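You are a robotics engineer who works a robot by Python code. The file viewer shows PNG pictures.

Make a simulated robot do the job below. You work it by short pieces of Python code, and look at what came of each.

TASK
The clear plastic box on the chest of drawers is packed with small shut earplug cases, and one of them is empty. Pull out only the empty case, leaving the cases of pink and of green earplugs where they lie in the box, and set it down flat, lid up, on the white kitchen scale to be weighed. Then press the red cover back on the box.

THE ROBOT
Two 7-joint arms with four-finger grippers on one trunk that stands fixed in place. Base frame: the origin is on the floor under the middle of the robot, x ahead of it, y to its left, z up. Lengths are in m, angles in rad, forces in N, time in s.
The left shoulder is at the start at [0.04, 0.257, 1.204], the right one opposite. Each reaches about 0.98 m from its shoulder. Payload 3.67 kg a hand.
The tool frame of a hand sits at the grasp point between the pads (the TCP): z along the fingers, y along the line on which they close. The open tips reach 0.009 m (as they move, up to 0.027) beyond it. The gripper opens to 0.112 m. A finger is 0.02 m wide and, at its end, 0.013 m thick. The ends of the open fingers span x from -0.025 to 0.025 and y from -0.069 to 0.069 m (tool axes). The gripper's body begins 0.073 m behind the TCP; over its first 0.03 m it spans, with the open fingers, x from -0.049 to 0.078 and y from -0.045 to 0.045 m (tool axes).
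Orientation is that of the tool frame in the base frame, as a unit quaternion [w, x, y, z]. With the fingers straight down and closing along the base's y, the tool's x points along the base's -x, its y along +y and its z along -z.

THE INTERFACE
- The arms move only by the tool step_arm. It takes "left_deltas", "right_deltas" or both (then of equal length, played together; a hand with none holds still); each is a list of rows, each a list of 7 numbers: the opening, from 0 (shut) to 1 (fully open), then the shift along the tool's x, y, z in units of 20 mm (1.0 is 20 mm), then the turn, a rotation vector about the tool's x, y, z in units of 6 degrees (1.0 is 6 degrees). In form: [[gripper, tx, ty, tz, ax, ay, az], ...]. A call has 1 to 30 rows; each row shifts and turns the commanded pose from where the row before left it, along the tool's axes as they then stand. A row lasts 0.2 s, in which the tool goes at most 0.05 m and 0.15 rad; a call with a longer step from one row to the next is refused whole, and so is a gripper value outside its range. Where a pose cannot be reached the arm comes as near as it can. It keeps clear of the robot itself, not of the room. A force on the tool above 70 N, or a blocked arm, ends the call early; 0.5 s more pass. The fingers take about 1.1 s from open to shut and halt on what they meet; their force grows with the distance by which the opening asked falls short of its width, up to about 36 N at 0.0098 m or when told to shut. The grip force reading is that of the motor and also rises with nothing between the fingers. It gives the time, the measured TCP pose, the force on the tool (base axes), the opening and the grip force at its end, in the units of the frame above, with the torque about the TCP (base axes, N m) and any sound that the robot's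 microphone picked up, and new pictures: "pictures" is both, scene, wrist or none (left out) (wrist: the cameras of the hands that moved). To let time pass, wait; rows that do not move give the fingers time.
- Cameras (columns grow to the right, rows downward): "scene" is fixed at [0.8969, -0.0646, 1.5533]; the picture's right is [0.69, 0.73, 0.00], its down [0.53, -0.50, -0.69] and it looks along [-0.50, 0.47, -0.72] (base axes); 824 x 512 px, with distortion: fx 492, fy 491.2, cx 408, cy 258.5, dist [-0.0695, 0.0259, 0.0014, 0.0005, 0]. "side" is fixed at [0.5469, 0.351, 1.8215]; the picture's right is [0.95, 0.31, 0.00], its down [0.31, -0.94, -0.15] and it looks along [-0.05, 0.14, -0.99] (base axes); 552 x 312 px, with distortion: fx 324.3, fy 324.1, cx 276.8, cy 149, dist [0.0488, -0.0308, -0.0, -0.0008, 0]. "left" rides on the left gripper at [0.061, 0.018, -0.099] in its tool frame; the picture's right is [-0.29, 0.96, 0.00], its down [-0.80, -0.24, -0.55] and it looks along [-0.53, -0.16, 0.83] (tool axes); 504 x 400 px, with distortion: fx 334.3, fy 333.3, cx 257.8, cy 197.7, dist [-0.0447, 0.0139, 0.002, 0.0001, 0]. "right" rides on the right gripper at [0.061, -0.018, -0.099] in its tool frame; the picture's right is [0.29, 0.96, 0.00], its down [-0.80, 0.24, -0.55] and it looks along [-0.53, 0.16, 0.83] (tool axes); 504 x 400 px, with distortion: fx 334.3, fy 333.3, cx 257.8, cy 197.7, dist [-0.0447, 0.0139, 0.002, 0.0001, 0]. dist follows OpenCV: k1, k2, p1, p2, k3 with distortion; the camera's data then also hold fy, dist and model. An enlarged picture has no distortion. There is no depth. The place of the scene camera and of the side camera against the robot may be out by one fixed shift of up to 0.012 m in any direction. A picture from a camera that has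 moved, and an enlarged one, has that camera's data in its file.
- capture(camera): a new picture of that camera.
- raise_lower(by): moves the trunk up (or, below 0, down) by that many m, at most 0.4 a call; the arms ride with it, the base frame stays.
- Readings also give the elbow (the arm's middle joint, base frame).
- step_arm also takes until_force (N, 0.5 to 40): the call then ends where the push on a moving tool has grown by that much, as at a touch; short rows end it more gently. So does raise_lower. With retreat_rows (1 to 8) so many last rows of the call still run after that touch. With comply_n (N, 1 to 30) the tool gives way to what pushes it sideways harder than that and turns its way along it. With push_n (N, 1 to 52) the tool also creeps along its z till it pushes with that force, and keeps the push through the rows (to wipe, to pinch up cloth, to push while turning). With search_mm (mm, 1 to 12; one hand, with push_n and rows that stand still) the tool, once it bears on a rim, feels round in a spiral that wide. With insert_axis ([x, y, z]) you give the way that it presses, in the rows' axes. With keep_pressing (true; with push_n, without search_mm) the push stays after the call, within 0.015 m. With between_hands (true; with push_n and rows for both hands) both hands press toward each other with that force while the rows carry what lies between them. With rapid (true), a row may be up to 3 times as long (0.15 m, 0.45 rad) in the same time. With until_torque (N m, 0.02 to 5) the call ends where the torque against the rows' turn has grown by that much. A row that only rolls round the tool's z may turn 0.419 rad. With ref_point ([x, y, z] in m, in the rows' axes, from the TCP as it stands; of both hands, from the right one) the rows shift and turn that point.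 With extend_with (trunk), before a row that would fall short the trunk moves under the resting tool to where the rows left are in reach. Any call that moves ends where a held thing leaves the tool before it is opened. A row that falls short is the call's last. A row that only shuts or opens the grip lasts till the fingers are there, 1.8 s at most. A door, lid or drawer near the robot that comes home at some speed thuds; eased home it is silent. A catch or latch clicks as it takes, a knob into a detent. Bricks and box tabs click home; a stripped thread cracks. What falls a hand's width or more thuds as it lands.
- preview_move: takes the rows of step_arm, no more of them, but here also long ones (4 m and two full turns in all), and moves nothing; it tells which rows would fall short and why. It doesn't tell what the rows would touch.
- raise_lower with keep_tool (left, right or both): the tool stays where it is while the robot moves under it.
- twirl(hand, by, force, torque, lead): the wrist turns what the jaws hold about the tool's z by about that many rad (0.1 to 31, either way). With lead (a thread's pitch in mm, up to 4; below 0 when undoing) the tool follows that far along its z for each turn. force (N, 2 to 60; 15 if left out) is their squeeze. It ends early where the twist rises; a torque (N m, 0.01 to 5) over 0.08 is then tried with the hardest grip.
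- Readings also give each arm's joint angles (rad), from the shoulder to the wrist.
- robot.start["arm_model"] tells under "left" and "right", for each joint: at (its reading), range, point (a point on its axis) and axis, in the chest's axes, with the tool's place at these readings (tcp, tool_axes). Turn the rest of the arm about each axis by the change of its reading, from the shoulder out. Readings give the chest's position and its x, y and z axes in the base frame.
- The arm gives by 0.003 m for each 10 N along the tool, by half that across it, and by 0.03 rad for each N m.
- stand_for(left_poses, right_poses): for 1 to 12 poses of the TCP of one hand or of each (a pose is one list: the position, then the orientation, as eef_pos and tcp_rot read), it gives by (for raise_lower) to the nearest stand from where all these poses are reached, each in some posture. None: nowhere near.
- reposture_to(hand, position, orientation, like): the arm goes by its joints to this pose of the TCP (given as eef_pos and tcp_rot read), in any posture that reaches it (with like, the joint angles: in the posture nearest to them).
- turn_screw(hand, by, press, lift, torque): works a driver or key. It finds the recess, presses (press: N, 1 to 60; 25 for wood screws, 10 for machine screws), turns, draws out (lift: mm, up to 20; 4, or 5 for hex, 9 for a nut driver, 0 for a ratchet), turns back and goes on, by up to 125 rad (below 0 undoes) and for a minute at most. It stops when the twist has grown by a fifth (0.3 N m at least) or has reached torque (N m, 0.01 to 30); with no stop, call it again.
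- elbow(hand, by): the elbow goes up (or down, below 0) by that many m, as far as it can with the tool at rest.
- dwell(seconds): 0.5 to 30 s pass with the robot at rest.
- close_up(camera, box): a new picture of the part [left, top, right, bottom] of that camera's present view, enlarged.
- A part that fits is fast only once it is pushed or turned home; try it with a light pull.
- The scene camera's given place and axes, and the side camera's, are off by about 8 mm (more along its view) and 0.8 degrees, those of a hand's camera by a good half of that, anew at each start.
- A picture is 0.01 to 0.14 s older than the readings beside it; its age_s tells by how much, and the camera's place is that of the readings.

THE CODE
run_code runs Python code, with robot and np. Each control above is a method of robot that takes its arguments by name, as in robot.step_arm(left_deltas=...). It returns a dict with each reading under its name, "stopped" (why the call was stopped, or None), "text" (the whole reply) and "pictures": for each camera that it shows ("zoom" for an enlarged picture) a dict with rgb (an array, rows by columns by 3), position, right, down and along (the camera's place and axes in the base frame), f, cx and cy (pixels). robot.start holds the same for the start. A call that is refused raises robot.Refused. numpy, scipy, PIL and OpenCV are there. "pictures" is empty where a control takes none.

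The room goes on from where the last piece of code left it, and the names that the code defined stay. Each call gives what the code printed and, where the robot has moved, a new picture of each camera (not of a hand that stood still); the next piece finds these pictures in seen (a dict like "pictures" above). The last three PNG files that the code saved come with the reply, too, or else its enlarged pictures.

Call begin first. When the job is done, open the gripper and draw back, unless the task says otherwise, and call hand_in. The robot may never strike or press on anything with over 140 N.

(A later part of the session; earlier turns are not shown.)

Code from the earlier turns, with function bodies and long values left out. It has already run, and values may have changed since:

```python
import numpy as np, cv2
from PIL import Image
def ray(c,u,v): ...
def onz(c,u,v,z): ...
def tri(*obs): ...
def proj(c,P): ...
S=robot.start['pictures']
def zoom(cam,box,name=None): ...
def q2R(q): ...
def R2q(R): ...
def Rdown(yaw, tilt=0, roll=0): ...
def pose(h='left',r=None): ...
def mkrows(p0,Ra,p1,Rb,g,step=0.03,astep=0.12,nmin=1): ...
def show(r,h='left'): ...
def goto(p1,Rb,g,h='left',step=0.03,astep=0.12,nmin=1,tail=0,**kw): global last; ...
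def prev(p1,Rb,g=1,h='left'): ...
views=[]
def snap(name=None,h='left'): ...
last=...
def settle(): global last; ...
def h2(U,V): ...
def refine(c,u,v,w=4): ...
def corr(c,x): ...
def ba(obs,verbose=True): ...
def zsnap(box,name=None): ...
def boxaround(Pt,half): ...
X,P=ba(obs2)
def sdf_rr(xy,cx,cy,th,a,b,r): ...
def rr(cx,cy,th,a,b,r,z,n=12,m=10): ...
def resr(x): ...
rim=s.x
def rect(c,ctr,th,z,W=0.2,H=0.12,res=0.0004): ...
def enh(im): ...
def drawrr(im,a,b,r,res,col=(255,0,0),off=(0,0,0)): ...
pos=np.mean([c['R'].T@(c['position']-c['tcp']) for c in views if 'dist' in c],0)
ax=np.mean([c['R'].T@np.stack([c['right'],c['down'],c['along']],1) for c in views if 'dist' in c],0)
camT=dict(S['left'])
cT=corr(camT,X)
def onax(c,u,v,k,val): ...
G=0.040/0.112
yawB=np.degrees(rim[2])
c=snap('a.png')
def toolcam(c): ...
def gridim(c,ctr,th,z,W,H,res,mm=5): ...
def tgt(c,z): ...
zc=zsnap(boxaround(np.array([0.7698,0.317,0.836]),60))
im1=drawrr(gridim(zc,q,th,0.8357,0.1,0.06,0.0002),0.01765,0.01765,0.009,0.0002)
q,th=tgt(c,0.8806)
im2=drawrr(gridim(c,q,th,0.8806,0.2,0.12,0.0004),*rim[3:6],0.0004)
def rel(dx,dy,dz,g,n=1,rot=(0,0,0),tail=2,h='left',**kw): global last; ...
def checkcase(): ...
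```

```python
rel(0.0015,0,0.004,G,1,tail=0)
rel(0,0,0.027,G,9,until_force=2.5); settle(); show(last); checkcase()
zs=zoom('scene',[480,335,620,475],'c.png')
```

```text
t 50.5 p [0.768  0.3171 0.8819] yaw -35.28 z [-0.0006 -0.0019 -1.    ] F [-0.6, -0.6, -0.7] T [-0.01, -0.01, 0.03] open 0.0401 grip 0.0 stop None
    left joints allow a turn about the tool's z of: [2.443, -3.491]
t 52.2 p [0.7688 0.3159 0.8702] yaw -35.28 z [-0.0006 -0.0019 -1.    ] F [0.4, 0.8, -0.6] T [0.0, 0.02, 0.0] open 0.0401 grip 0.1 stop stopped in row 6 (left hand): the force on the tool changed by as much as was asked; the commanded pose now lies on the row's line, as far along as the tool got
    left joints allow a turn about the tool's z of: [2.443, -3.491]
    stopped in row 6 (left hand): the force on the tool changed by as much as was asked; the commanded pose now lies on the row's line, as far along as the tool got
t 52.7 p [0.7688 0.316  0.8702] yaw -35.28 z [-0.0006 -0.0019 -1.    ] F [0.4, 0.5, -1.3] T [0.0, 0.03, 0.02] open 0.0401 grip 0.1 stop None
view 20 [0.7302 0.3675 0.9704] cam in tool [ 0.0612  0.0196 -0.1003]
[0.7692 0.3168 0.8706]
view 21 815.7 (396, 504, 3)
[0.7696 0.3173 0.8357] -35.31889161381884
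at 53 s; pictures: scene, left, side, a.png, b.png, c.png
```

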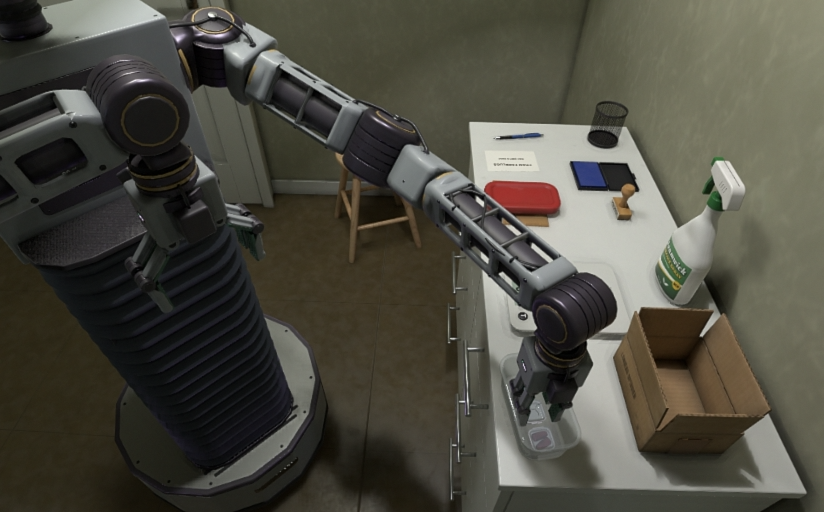

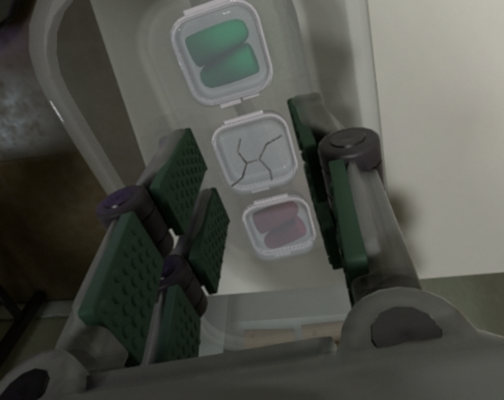

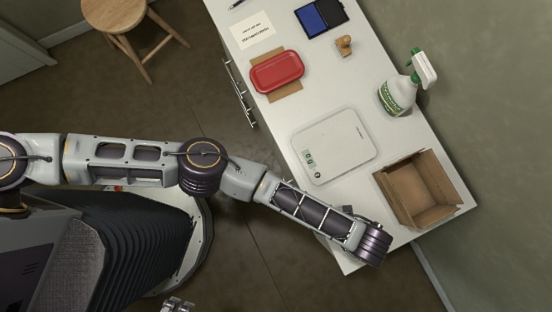

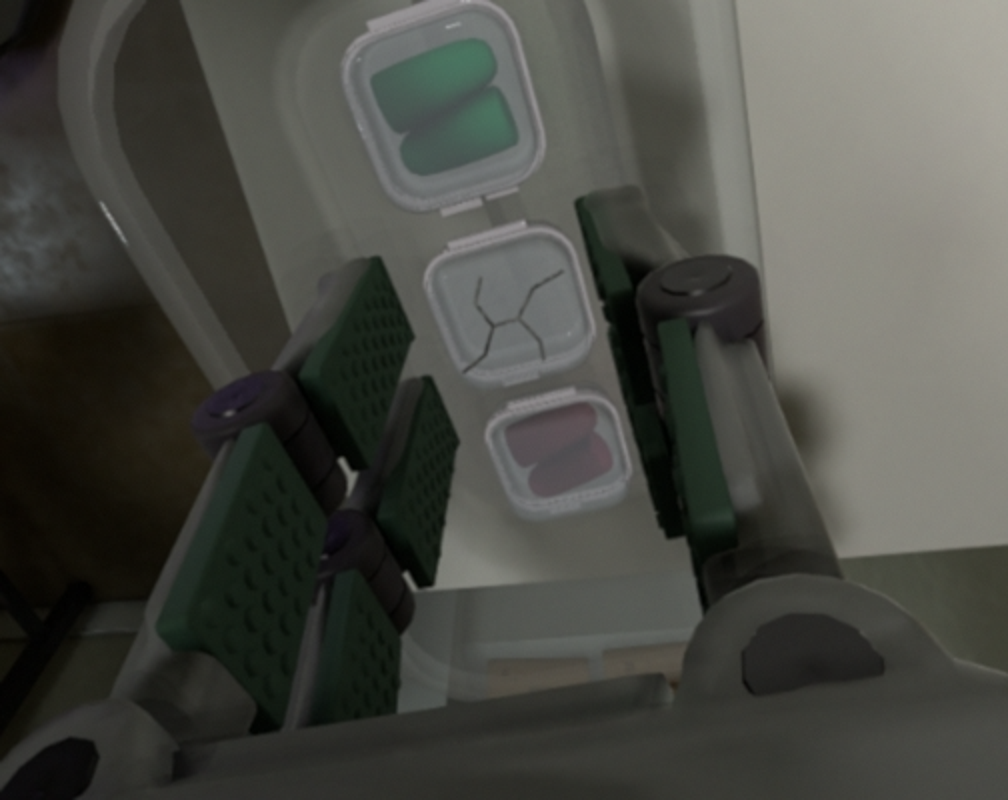

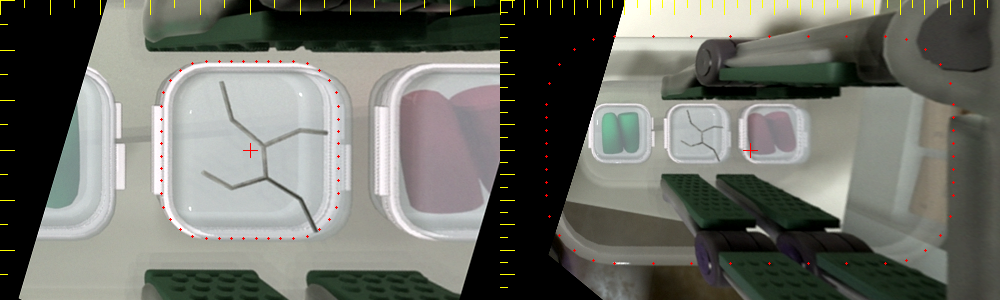

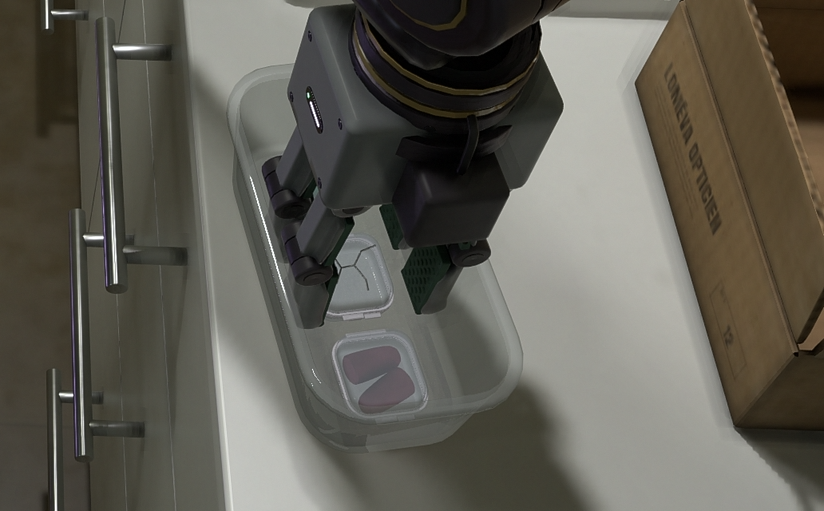

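```python
rel(0,0,0.008,G,4,until_force=4); settle(); show(last)
if not last['stopped'] and abs(last['left_wrist_force'][2])<2.5:
    rel(0,0,0.007,G,4,until_force=4); settle(); show(last)
checkcase()
zs=zoom('scene',[480,335,620,475],'c.png')
```

```text
t 53.9 p [0.7676 0.3171 0.8685] yaw -35.28 z [-0.0006 -0.0019 -1.    ] F [-0.2, -0.5, -0.6] T [0.01, 0.01, 0.02] open 0.0394 grip 0.1 stop stopped in row 4 (left hand): the force on the tool changed by as much as was asked; the commanded pose now lies on the row's line, as far along as the tool got
    left joints allow a turn about the tool's z of: [2.443, -3.491]
    stopped in row 4 (left hand): the force on the tool changed by as much as was asked; the commanded pose now lies on the row's line, as far along as the tool got
t 54.4 p [0.7689 0.3181 0.8681] yaw -35.38 z [-0.0012 -0.0038 -1.    ] F [0.6, -0.3, -0.3] T [0.03, 0.04, -0.03] open 0.0394 grip 0.0 stop None
t 55.5 p [0.7686 0.3161 0.8684] yaw -35.38 z [-0.0012 -0.0038 -1.    ] F [-0.1, -0.3, -1.2] T [0.01, 0.0, 0.02] open 0.0394 grip 0.1 stop stopped in row 3 (left hand): the force on the tool changed by as much as was asked; the commanded pose now lies on the row's line, as far along as the tool got
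    left joints allow a turn about the tool's z of: [2.443, -3.491]
    stopped in row 3 (left hand): the force on the tool changed by as much as was asked; the commanded pose now lies on the row's line, as far along as the tool got
t 56.1 p [0.7685 0.3163 0.8686] yaw -35.28 z [ 0.0007 -0.0044 -1.    ] F [0.3, -0.5, -0.7] T [-0.03, -0.02, 0.02] open 0.0394 grip 0.1 stop None
view 22 [0.7305 0.3669 0.9674] cam in tool [ 0.0599  0.019  -0.099 ]
[0.7692 0.3164 0.8675]
view 23 815.7 (396, 504, 3)
[0.7695 0.3169 0.8357] -35.34092923248643
at 56 s; pictures: scene, side, a.png, b.png, c.png
```

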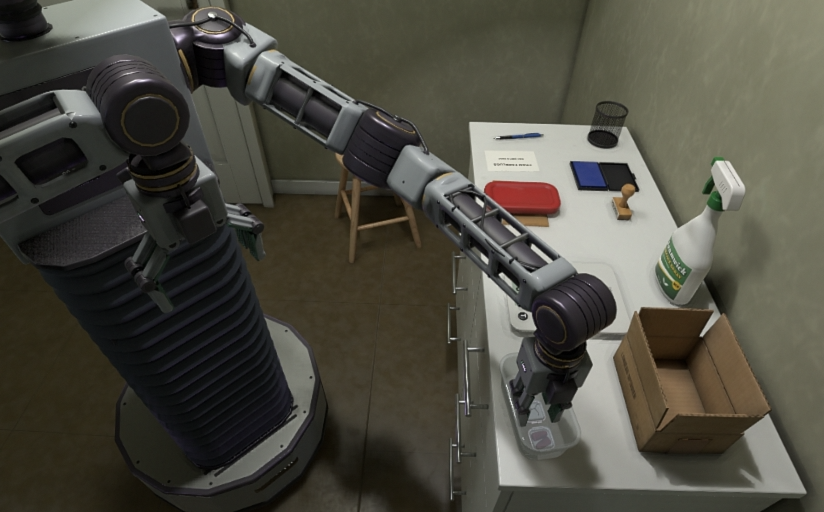

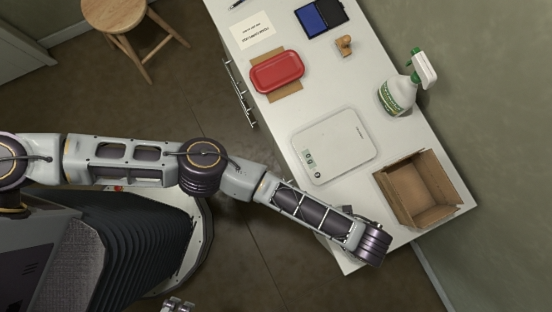

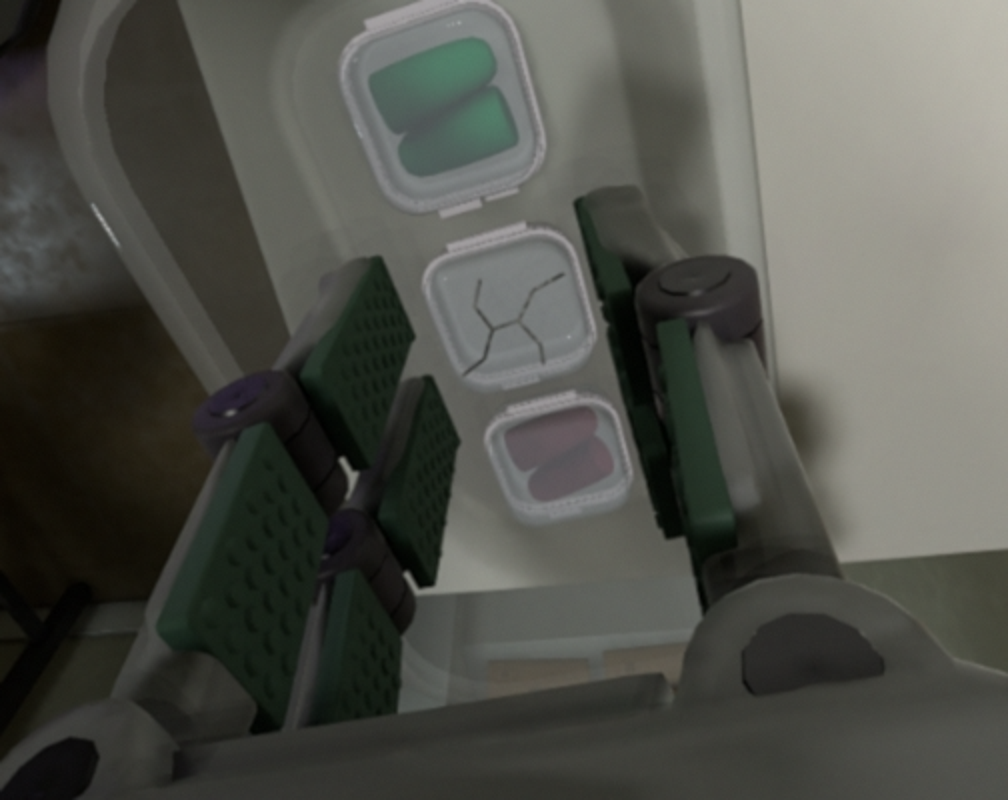

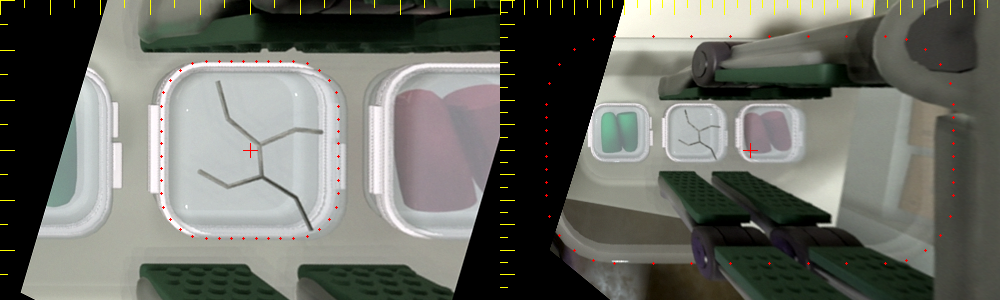

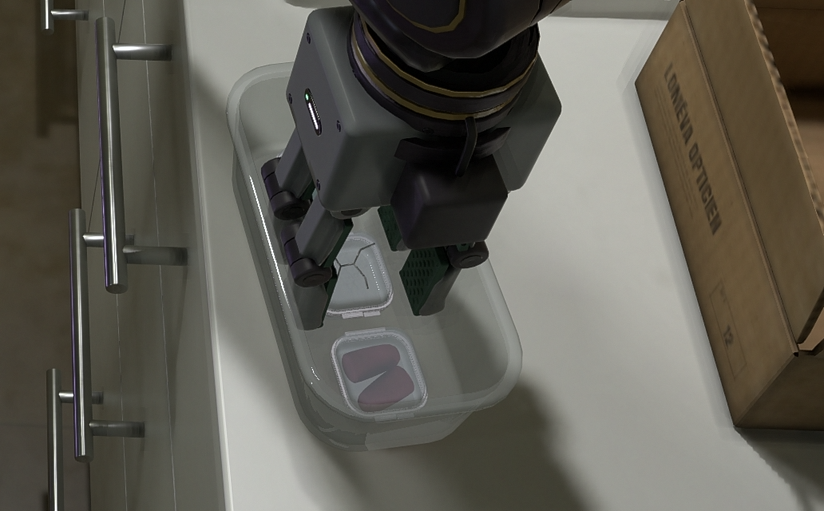

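```python
za=zoom('left',[300,60,420,200]); zb=zoom('left',[40,120,180,240]); zc_=zoom('left',[320,0,420,80]); zd=zoom('left',[10,0,110,80])
def up(z,s=1): 
    im=enh(z['rgb']); return im
Image.fromarray(np.hstack([up(za)[:396],up(zb)[:396]])).save('a.png')
Image.fromarray(np.hstack([up(zc_)[:396],up(zd)[:396]])).save('b.png')
zs=zoom('scene',[495,365,595,427],'c.png')
```

```text
at 56 s; pictures: a.png, b.png, c.png
```

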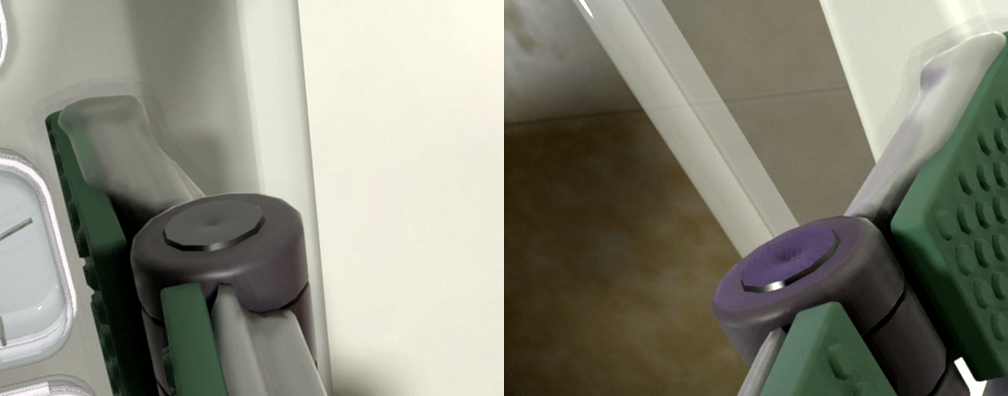

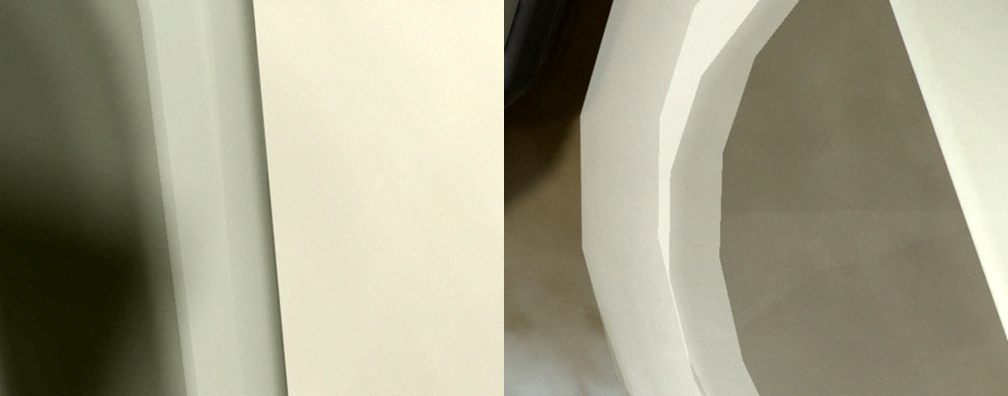

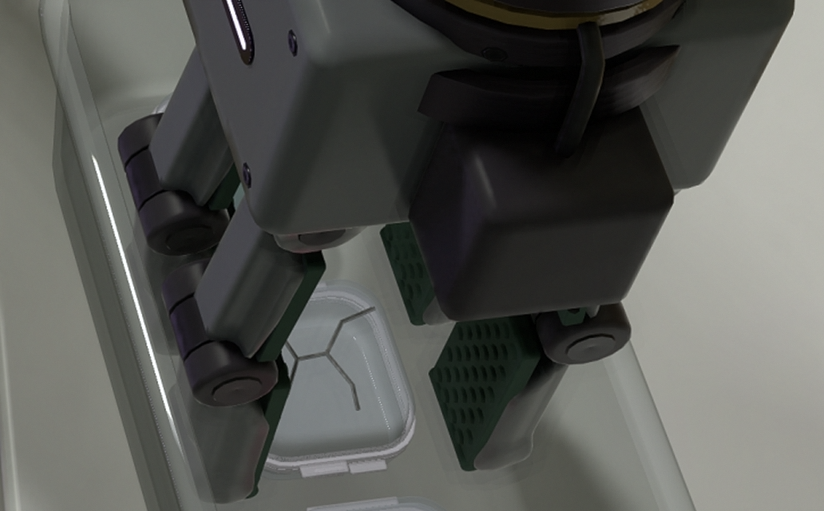

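```python
def zT(z):
    d=dict(z); d['position']=pos; d['right'],d['down'],d['along']=ax.T; return corr(d,X)
A_,B_,C_,D_=zT(za),zT(zb),zT(zc_),zT(zd)
for zt in (-0.013,-0.016):
    print('z',zt)
    for n,(c,u,v) in dict(Rin0=(A_,248,100),Rin=(A_,254,100),Rout=(A_,306,100),Lout=(B_,197,200),Lmid=(B_,245,200),Lin=(B_,277,200),C0=(C_,160,200),C1=(C_,171,200),C2=(C_,219,200),C3=(C_,270,200)).items():
        print(n,onax(c,u,v,2,zt))
for xx in (0.025,):
    for n,(c,u,v) in dict(Rc=(A_,213,224),Rl=(A_,131,255),Rr=(A_,303,230),Rt=(A_,230,193),Lc=(B_,288,260),Ll=(B_,207,305),Lr=(B_,380,230),Lt=(B_,320,217)).items(): print(n,onax(c,u,v,0,xx))
```

```text
z -0.013
Rin0 [ 0.0319  0.0403 -0.013 ]
Rin [ 0.0317  0.0409 -0.013 ]
Rout [ 0.0303  0.0457 -0.013 ]
Lout [ 0.0287 -0.0449 -0.013 ]
Lmid [ 0.0274 -0.0404 -0.013 ]
Lin [ 0.0265 -0.0374 -0.013 ]
C0 [ 0.0464  0.0402 -0.013 ]
C1 [ 0.0462  0.0408 -0.013 ]
C2 [ 0.0455  0.0432 -0.013 ]
C3 [ 0.0447  0.0458 -0.013 ]
z -0.016
Rin0 [ 0.033   0.0397 -0.016 ]
Rin [ 0.0328  0.0402 -0.016 ]
Rout [ 0.0314  0.0449 -0.016 ]
Lout [ 0.0299 -0.0428 -0.016 ]
Lmid [ 0.0286 -0.0384 -0.016 ]
Lin [ 0.0277 -0.0355 -0.016 ]
C0 [ 0.047   0.0396 -0.016 ]
C1 [ 0.0469  0.0402 -0.016 ]
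C2 [ 0.0462  0.0425 -0.016 ]
C3 [ 0.0454  0.045  -0.016 ]
Rc [ 0.025   0.0336 -0.0234]
Rl [ 0.025   0.0255 -0.0253]
Rr [ 0.025   0.0402 -0.0291]
Rt [ 0.025   0.0365 -0.0178]
Lc [ 0.025  -0.033  -0.0234]
Ll [ 0.025  -0.0392 -0.0279]
Lr [ 0.025  -0.0241 -0.0223]
Lt [ 0.025  -0.0323 -0.0163]
at 56 s; pictures: none, as the robot has not moved
```

```python
rel(0,0,-0.012,0.0394/0.112,2,tail=0)
G2=0.0363/0.112
rel(0,0,0,G2,1,tail=3); settle(); show(last)
def checkcase2(zp=0.8357):
    c=snap('a.png'); print(toolcam(c)[0])
    zc=zsnap([170,80,340,220])
    q,th=tgt(c,zp); print(q,np.degrees(th))
    im1=drawrr(gridim(zc,q,th,zp,0.08,0.06,0.0001),0.01765,0.01765,0.009,0.0001)
    Image.fromarray(im1).save('b.png')
checkcase2()
```

```text
t 57.6 p [0.7676 0.3183 0.8798] yaw -35.28 z [ 0.0006  0.0019 -1.    ] F [0.1, 0.5, -0.6] T [-0.02, 0.02, -0.04] open 0.0377 grip 0.1 stop None
    left joints allow a turn about the tool's z of: [2.443, -3.491]
t 58.5 p [0.7672 0.3167 0.8789] yaw -35.38 z [ 0.0007 -0.0044 -1.    ] F [0.2, -0.1, 0.1] T [0.02, 0.0, -0.02] open 0.0362 grip 0.1 stop None
    left joints allow a turn about the tool's z of: [2.443, -3.491]
t 59.0 p [0.7671 0.3168 0.8788] yaw -35.38 z [ 0.0007 -0.0044 -1.    ] F [0.0, 0.0, 0.8] T [-0.01, -0.01, -0.02] open 0.0362 grip 0.2 stop None
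view 24 [0.7282 0.3674 0.9797] cam in tool [ 0.0607  0.0184 -0.1011]
[0.7672 0.3167 0.88  ]
view 25 932.8 (396, 504, 3)
[0.7677 0.3171 0.8357] -35.40208367381367
at 59 s; pictures: scene, left, side, a.png, b.png
```

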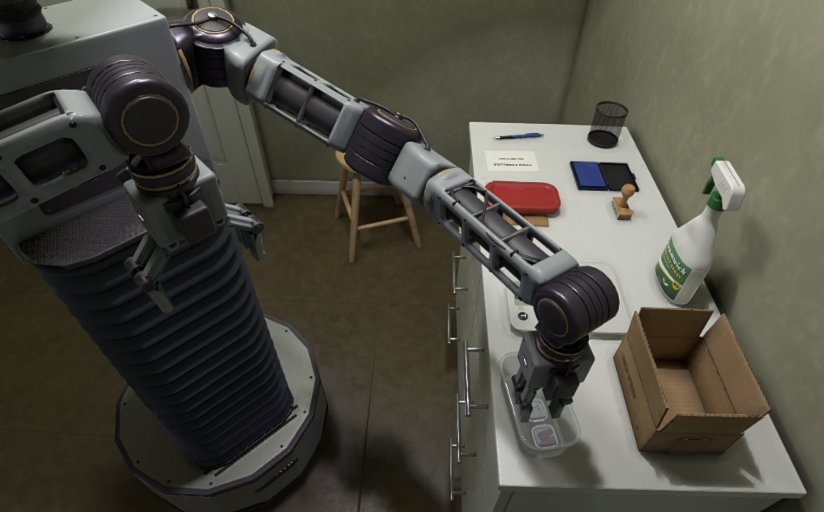

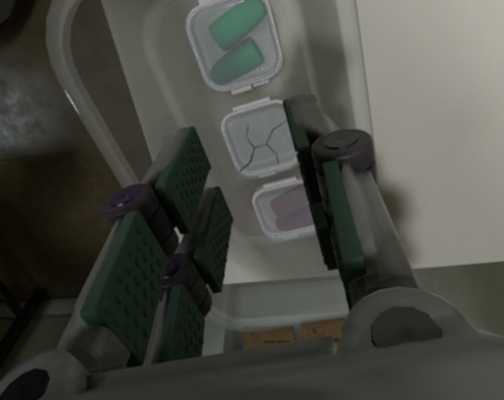

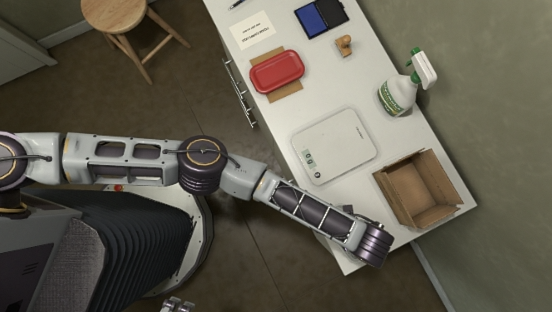

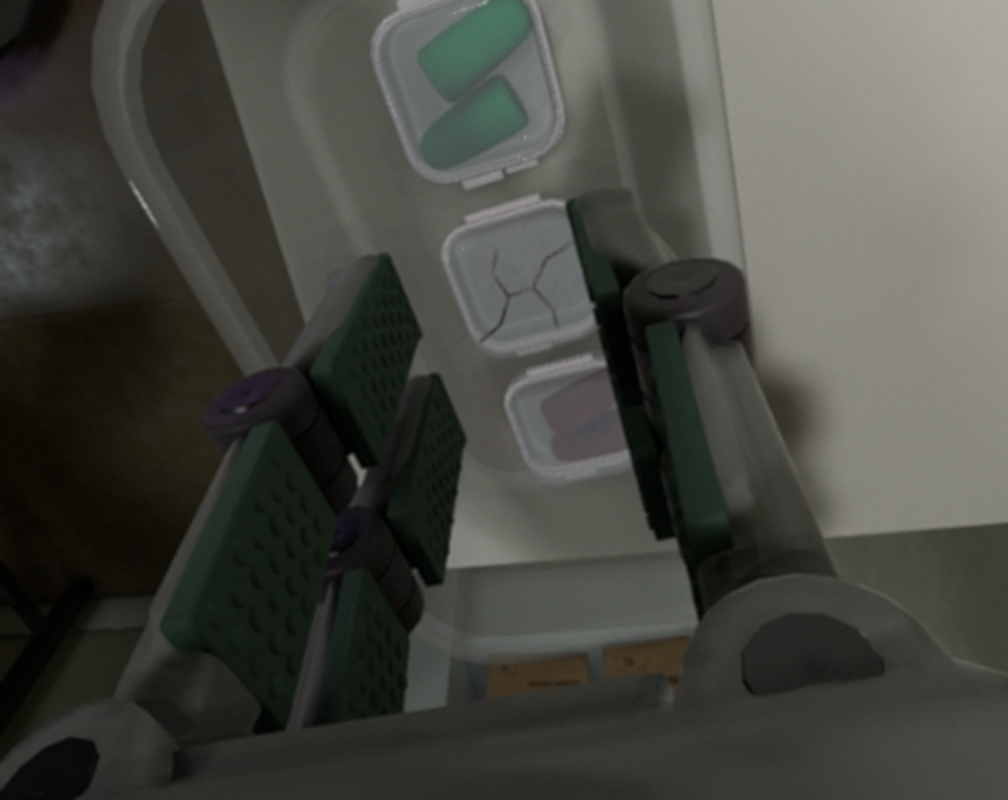

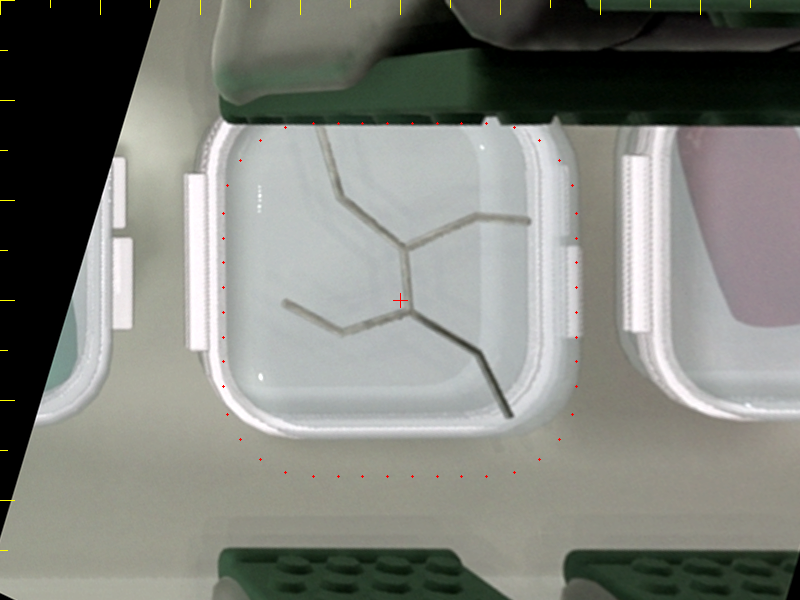

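```python
rel(0,0,-0.05,G2,5,tail=2)
rel(0.025,0,0,0.7,2,tail=3); settle(); show(last)
c=snap('a.png')
im2=drawrr(gridim(c,rim,rim[2],0.8806,0.2,0.12,0.0004),*rim[3:6],0.0004)
zc=zsnap([150,40,360,250])
im1=drawrr(gridim(zc,rim,rim[2],0.8357,0.2,0.12,0.0004),0.01765,0.01765,0.009,0.0004)
Image.fromarray(np.hstack([im1,im2])).save('b.png')
zs=zoom('scene',[480,335,620,475],'c.png')
```

```text
t 60.6 p [0.7683 0.3166 0.9297] yaw -35.38 z [ 0.0007 -0.0044 -1.    ] F [0.7, 0.2, 0.2] T [0.06, 0.0, -0.02] open 0.0362 grip 0.0 stop None
    left joints allow a turn about the tool's z of: [2.618, -3.491]
t 61.7 p [0.7452 0.3304 0.9297] yaw -35.53 z [ 0.0007 -0.0044 -1.    ] F [-1.1, 0.2, -0.7] T [0.0, -0.03, 0.01] open 0.0783 grip 0.0 stop None
    left joints allow a turn about the tool's z of: [2.618, -3.491]
t 62.2 p [0.745  0.3309 0.9297] yaw -35.53 z [ 0.0007 -0.0044 -1.    ] F [-0.1, -0.9, 0.0] T [0.01, 0.01, 0.02] open 0.0783 grip 0.0 stop None
view 26 [0.7065 0.3817 1.03  ] cam in tool [ 0.0605  0.0186 -0.1005]
view 27 619.2 (396, 504, 3)
at 62 s; pictures: scene, left, side, a.png, b.png, c.png
```

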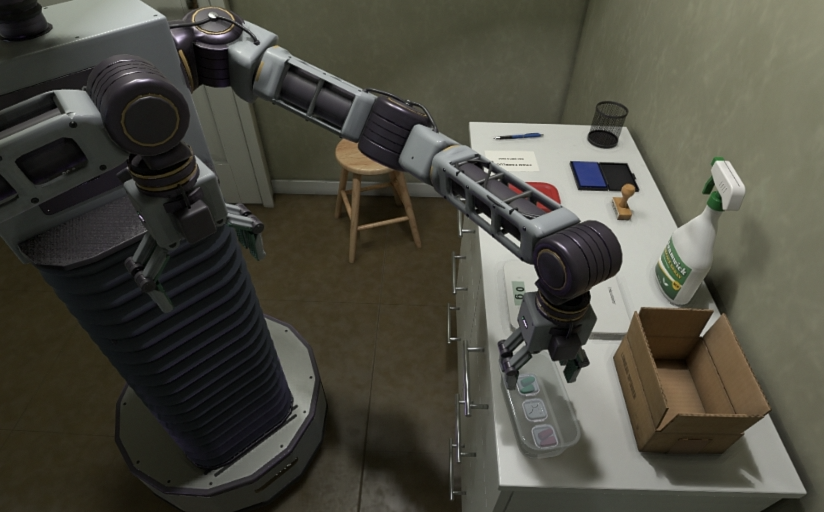

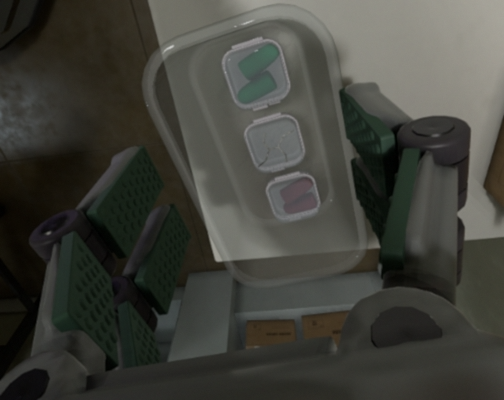

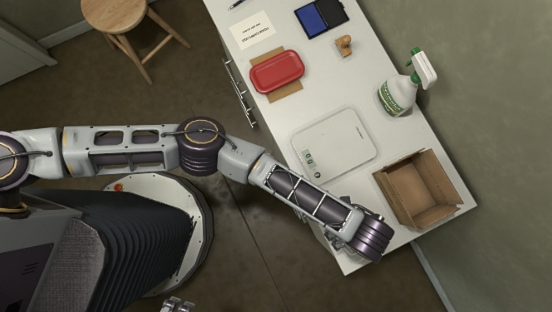

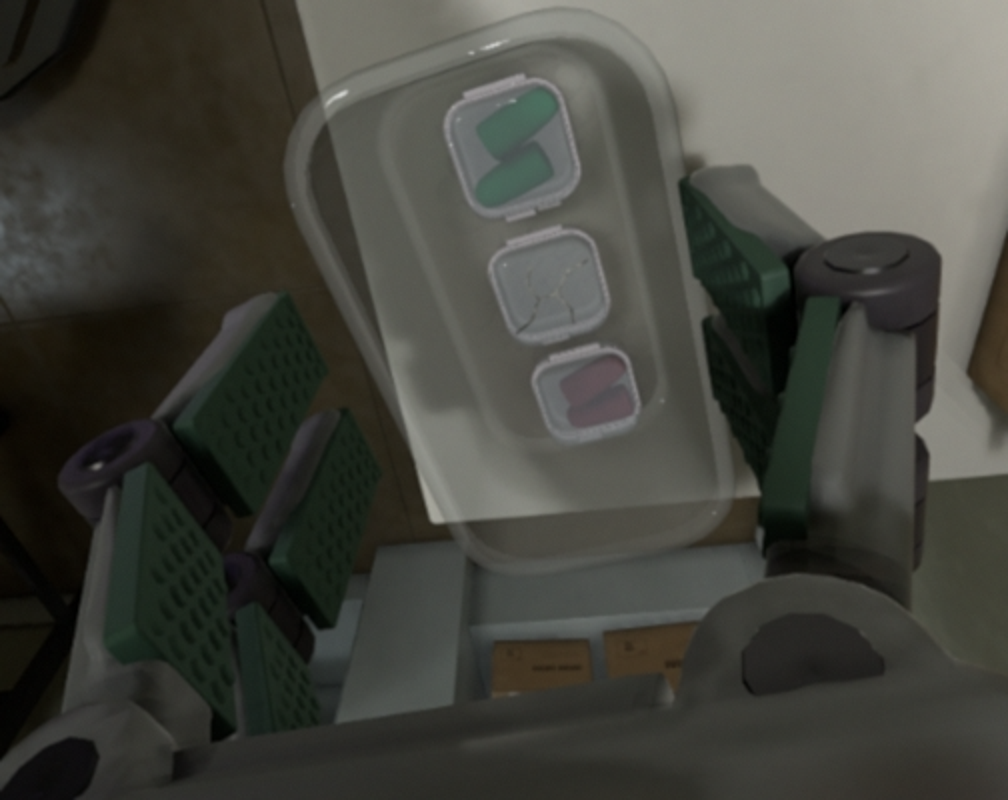

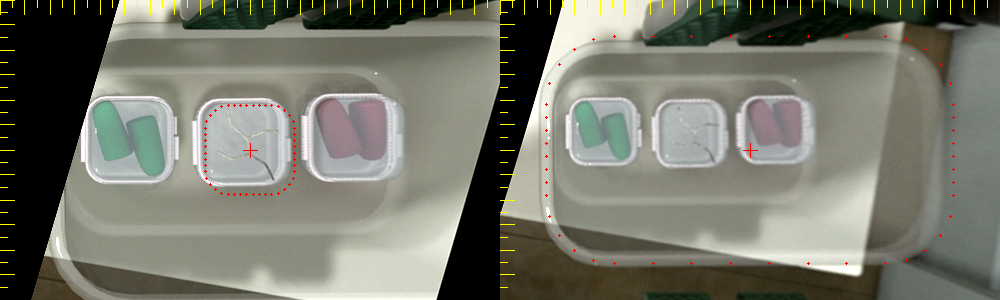

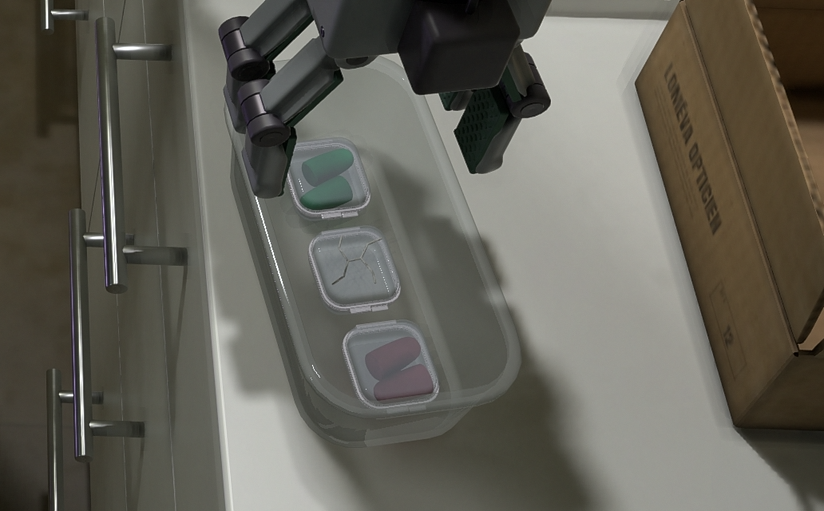

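```python
th=rim[2]; ex=np.array([np.cos(th),np.sin(th),0]); ey=np.array([-np.sin(th),np.cos(th),0])
ce=np.array([rim[0],rim[1],0])+ex*(-0.0034)+ey*0.0034
G3=0.012/0.112
goto([ce[0],ce[1],0.925]-ey*0.0007,Rdown(yawB),G3,tail=4)
rel(0,0,0.045,G3,5,tail=2); settle(); show(last)
checkcase2()
```

```text
t 63.4 p [0.7696 0.3198 0.926 ] yaw -35.38 z [ 0.0011  0.0101 -0.9999] F [-0.6, 0.0, -0.1] T [0.01, -0.01, 0.02] open 0.0116 grip 0.0 stop None
    left joints allow a turn about the tool's z of: [2.443, -3.491]
t 64.9 p [0.7731 0.3213 0.8795] yaw -35.38 z [ 0.0024  0.0076 -1.    ] F [-0.2, -0.2, 0.7] T [0.03, -0.04, -0.02] open 0.0116 grip 0.0 stop None
    left joints allow a turn about the tool's z of: [2.443, -3.491]
t 65.4 p [0.7731 0.3213 0.8794] yaw -35.38 z [ 0.0024  0.0076 -1.    ] F [0.7, -0.1, -0.2] T [0.05, 0.03, 0.0] open 0.0116 grip 0.1 stop None
view 28 [0.7354 0.3702 0.9794] cam in tool [ 0.0593  0.0188 -0.0997]
[0.7744 0.3206 0.8791]
view 29 932.8 (396, 504, 3)
[0.7748 0.3215 0.8357] -35.43984181875749
at 65 s; pictures: scene, left, side, a.png, b.png
```

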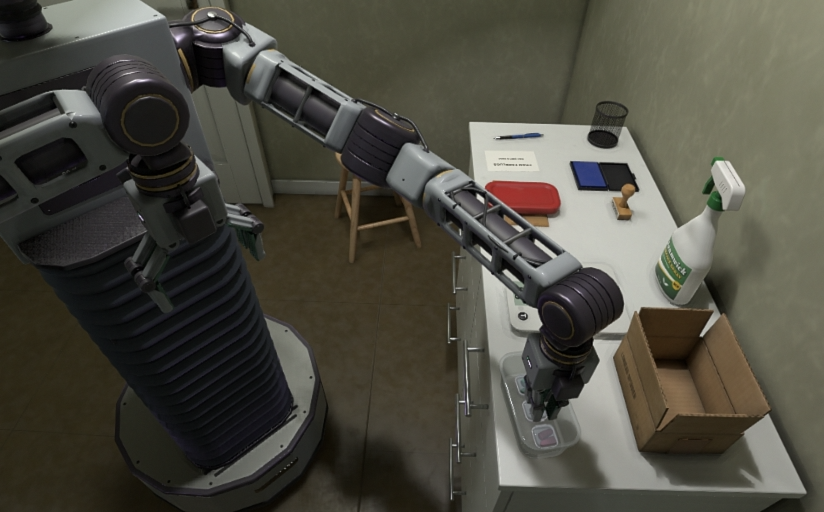

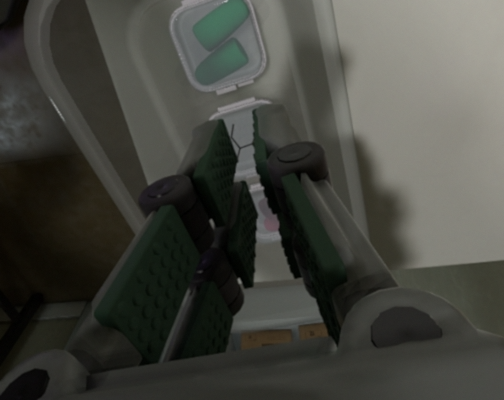

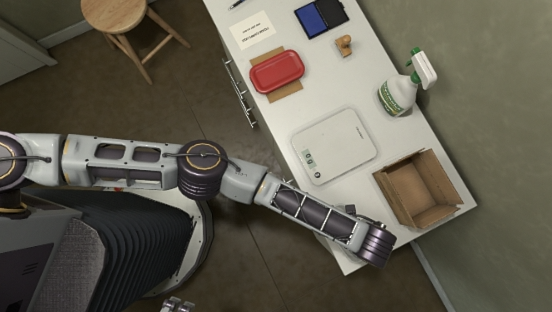

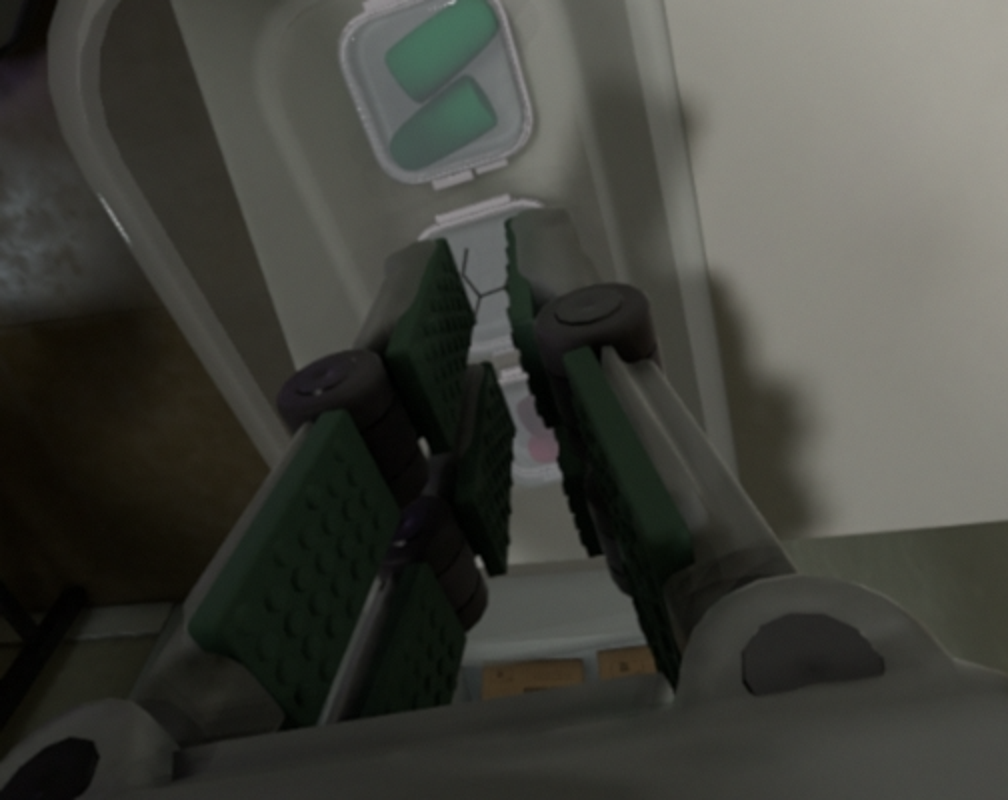

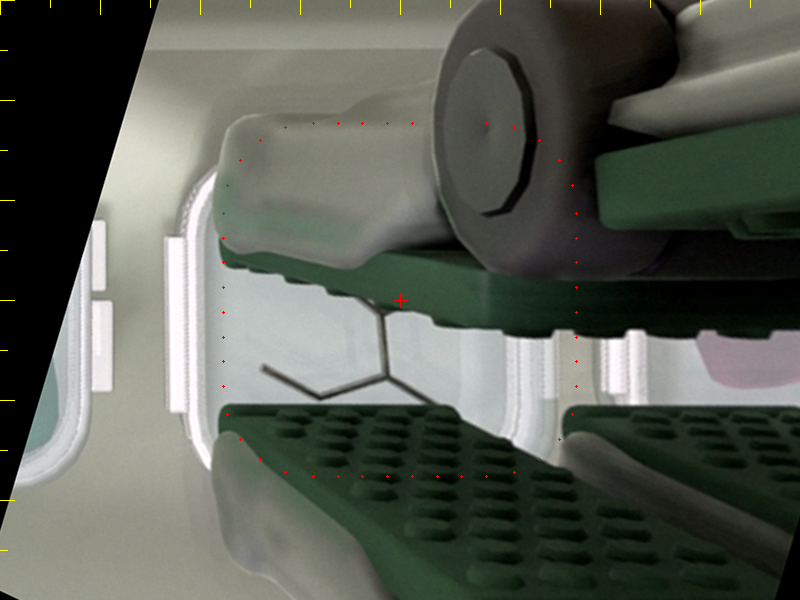

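```python
rel(0.0037,-0.0024,0.002,G3,2,rot=(0.35,0,0),tail=2)
rel(0,0,0.014,G3,18,tail=0,until_force=2); settle(); show(last)
checkcase2()
zs=zoom('scene',[480,335,620,475],'c.png')
```

```text
t 66.3 p [0.766  0.3222 0.878 ] yaw -35.53 z [ 0.0001 -0.0063 -1.    ] F [-0.6, 0.2, 0.0] T [0.02, -0.01, 0.03] open 0.0116 grip 0.0 stop None
    left joints allow a turn about the tool's z of: [2.443, -3.491]
t 70.0 p [0.7656 0.3217 0.8669] yaw -35.53 z [-0.0018 -0.0057 -1.    ] F [0.5, 0.3, 1.0] T [0.02, -0.03, 0.04] open 0.0116 grip 0.1 stop stopped in row 16 (left hand): the force on the tool changed by as much as was asked; the commanded pose now lies on the row's line, as far along as the tool got
    left joints allow a turn about the tool's z of: [2.443, -3.491]
    stopped in row 16 (left hand): the force on the tool changed by as much as was asked; the commanded pose now lies on the row's line, as far along as the tool got
t 70.5 p [0.7655 0.3218 0.8669] yaw -35.53 z [ 0.0001 -0.0063 -1.    ] F [0.2, -0.6, 1.1] T [-0.02, 0.03, -0.03] open 0.0116 grip 0.1 stop None
view 30 [0.728  0.3733 0.9677] cam in tool [ 0.0601  0.0196 -0.1011]
[0.7669 0.3226 0.8679]
view 31 932.8 (396, 504, 3)
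[0.7673 0.323  0.8357] -35.31229840924324
at 70 s; pictures: scene, left, side, a.png, b.png, c.png
```

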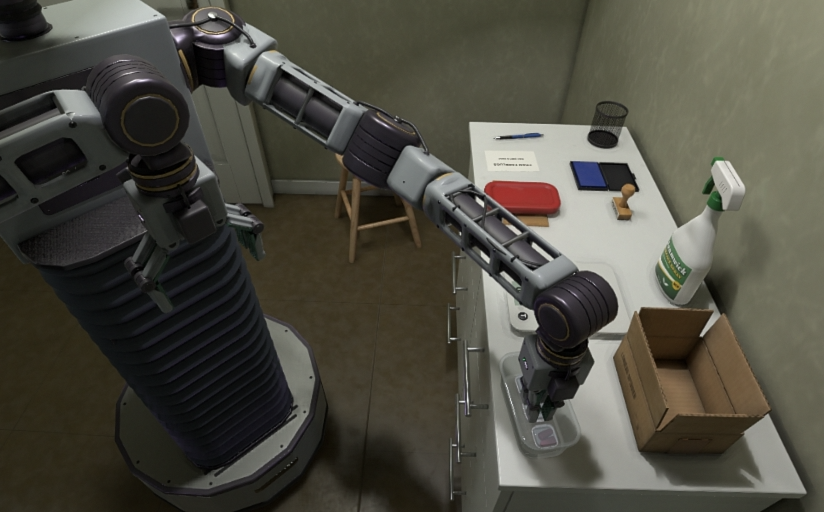

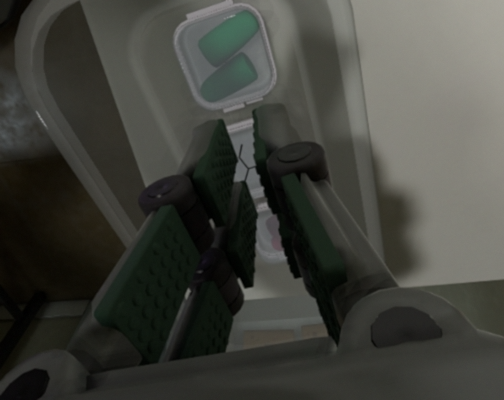

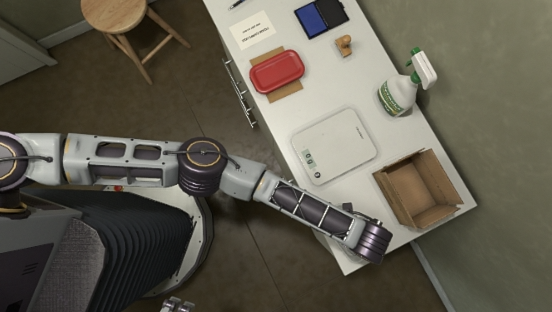

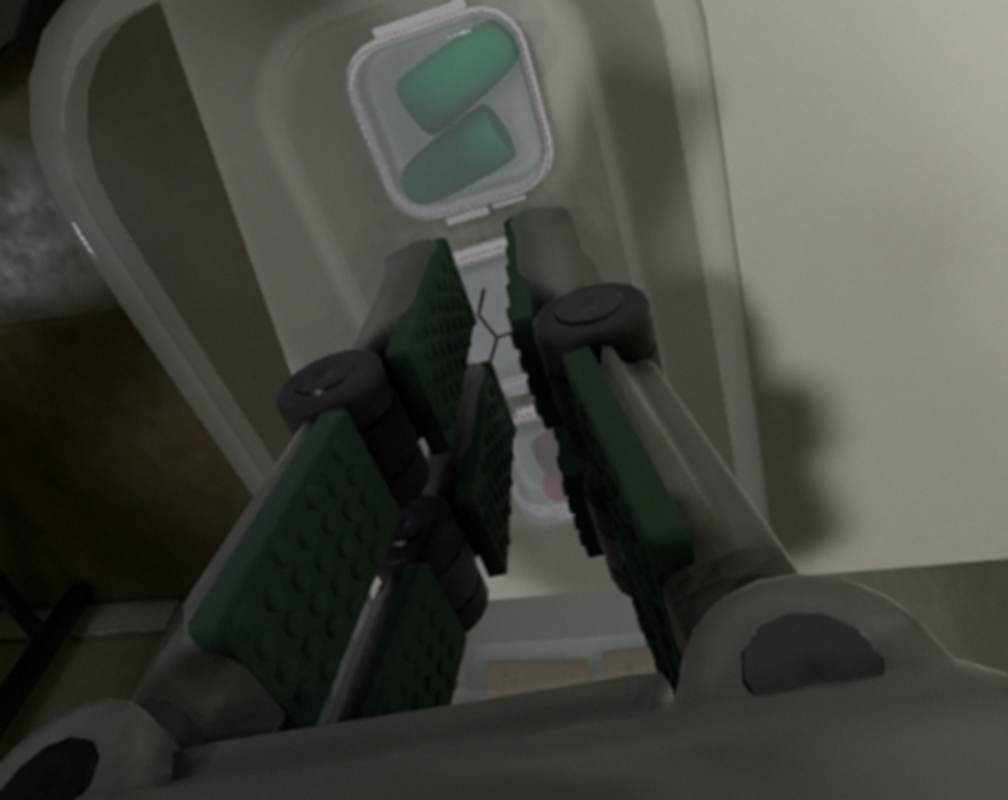

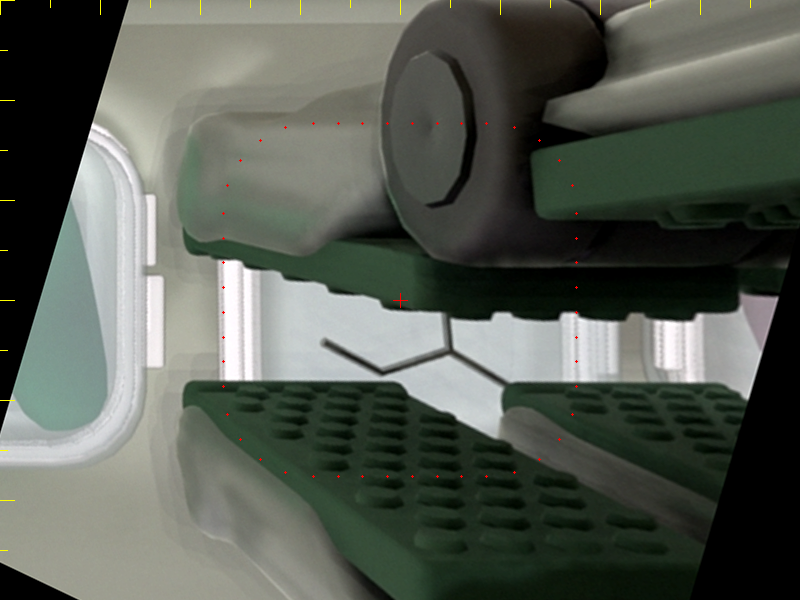

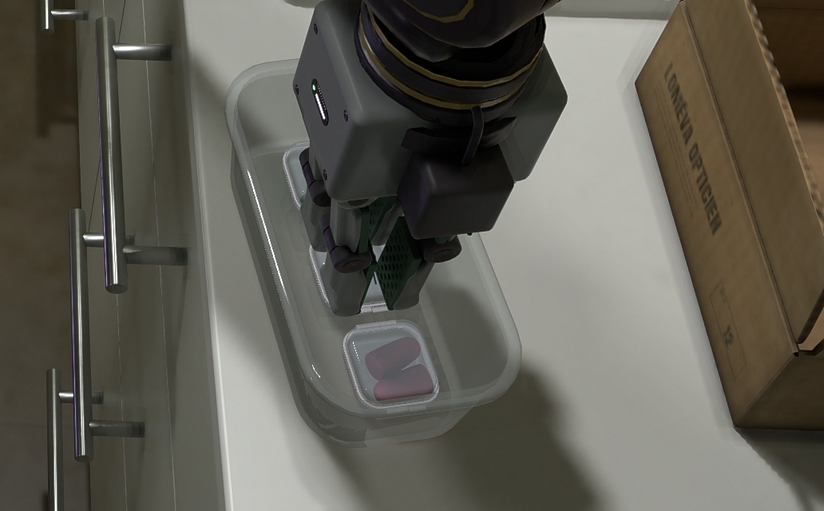

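```python
rel(0,0,0,G3,2,tail=0,push_n=2)
rel(0,-0.0042,0,G3,8,tail=2,push_n=2); c=snap(); print(toolcam(c)[0])
zs=zoom('scene',[480,335,620,475],'c.png')
rel(0,0,-0.05,G3,6,tail=1)
rel(0.0,0,0,0.5,1,tail=3); settle(); show(last)
def checkbox():
    c=snap('a.png'); print(toolcam(c)[0])
    q,t=tgt(c,0.8806); im2=drawrr(gridim(c,q,t,0.8806,0.12,0.12,0.0002),*rim[3:6],0.0002)
    zc=zsnap([170,50,340,200]); q,t=tgt(c,0.8357)
    im1=drawrr(gridim(zc,q,t,0.8357,0.12,0.12,0.0002),0.01765,0.01765,0.009,0.0002)
    Image.fromarray(np.hstack([im1,im2])).save('b.png')
checkbox()
```

```text
t 71.1 p [0.7651 0.3214 0.8668] yaw -35.53 z [ 0.0007 -0.0044 -1.    ] F [0.3, 0.6, 1.5] T [0.0, -0.04, -0.02] open 0.0116 grip 0.0 stop None
    left joints allow a turn about the tool's z of: [2.443, -3.491]
t 73.3 p [0.7635 0.3189 0.8671] yaw -35.53 z [ 0.0007 -0.0044 -1.    ] F [0.6, -0.5, 2.1] T [0.01, 0.01, -0.01] open 0.0116 grip 0.1 stop None
    left joints allow a turn about the tool's z of: [2.443, -3.491]
view 32 [0.7266 0.3684 0.9665] cam in tool [ 0.0585  0.0185 -0.0996]
[0.7655 0.3177 0.8667]
t 74.9 p [0.7633 0.3171 0.9167] yaw -35.53 z [ 0.0007 -0.0044 -1.    ] F [1.2, -0.5, 0.4] T [0.01, -0.03, -0.03] open 0.0116 grip 0.0 stop None
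    left joints allow a turn about the tool's z of: [2.618, -3.491]
t 76.3 p [0.7632 0.3172 0.9164] yaw -35.38 z [-0.0005 -0.0082 -1.    ] F [-1.2, -0.4, 0.9] T [0.01, 0.0, -0.01] open 0.0565 grip 0.0 stop None
    left joints allow a turn about the tool's z of: [2.618, -3.491]
t 76.8 p [0.7632 0.3172 0.9164] yaw -35.38 z [-0.0005 -0.0082 -1.    ] F [0.9, -0.7, -0.1] T [0.01, 0.01, 0.03] open 0.0565 grip 0.0 stop None
view 33 [0.7249 0.3681 1.0162] cam in tool [ 0.0603  0.0186 -0.1002]
[0.7636 0.3172 0.9165]
view 34 866.4 (396, 504, 3)
at 77 s; pictures: scene, left, side, c.png, a.png, b.png
```

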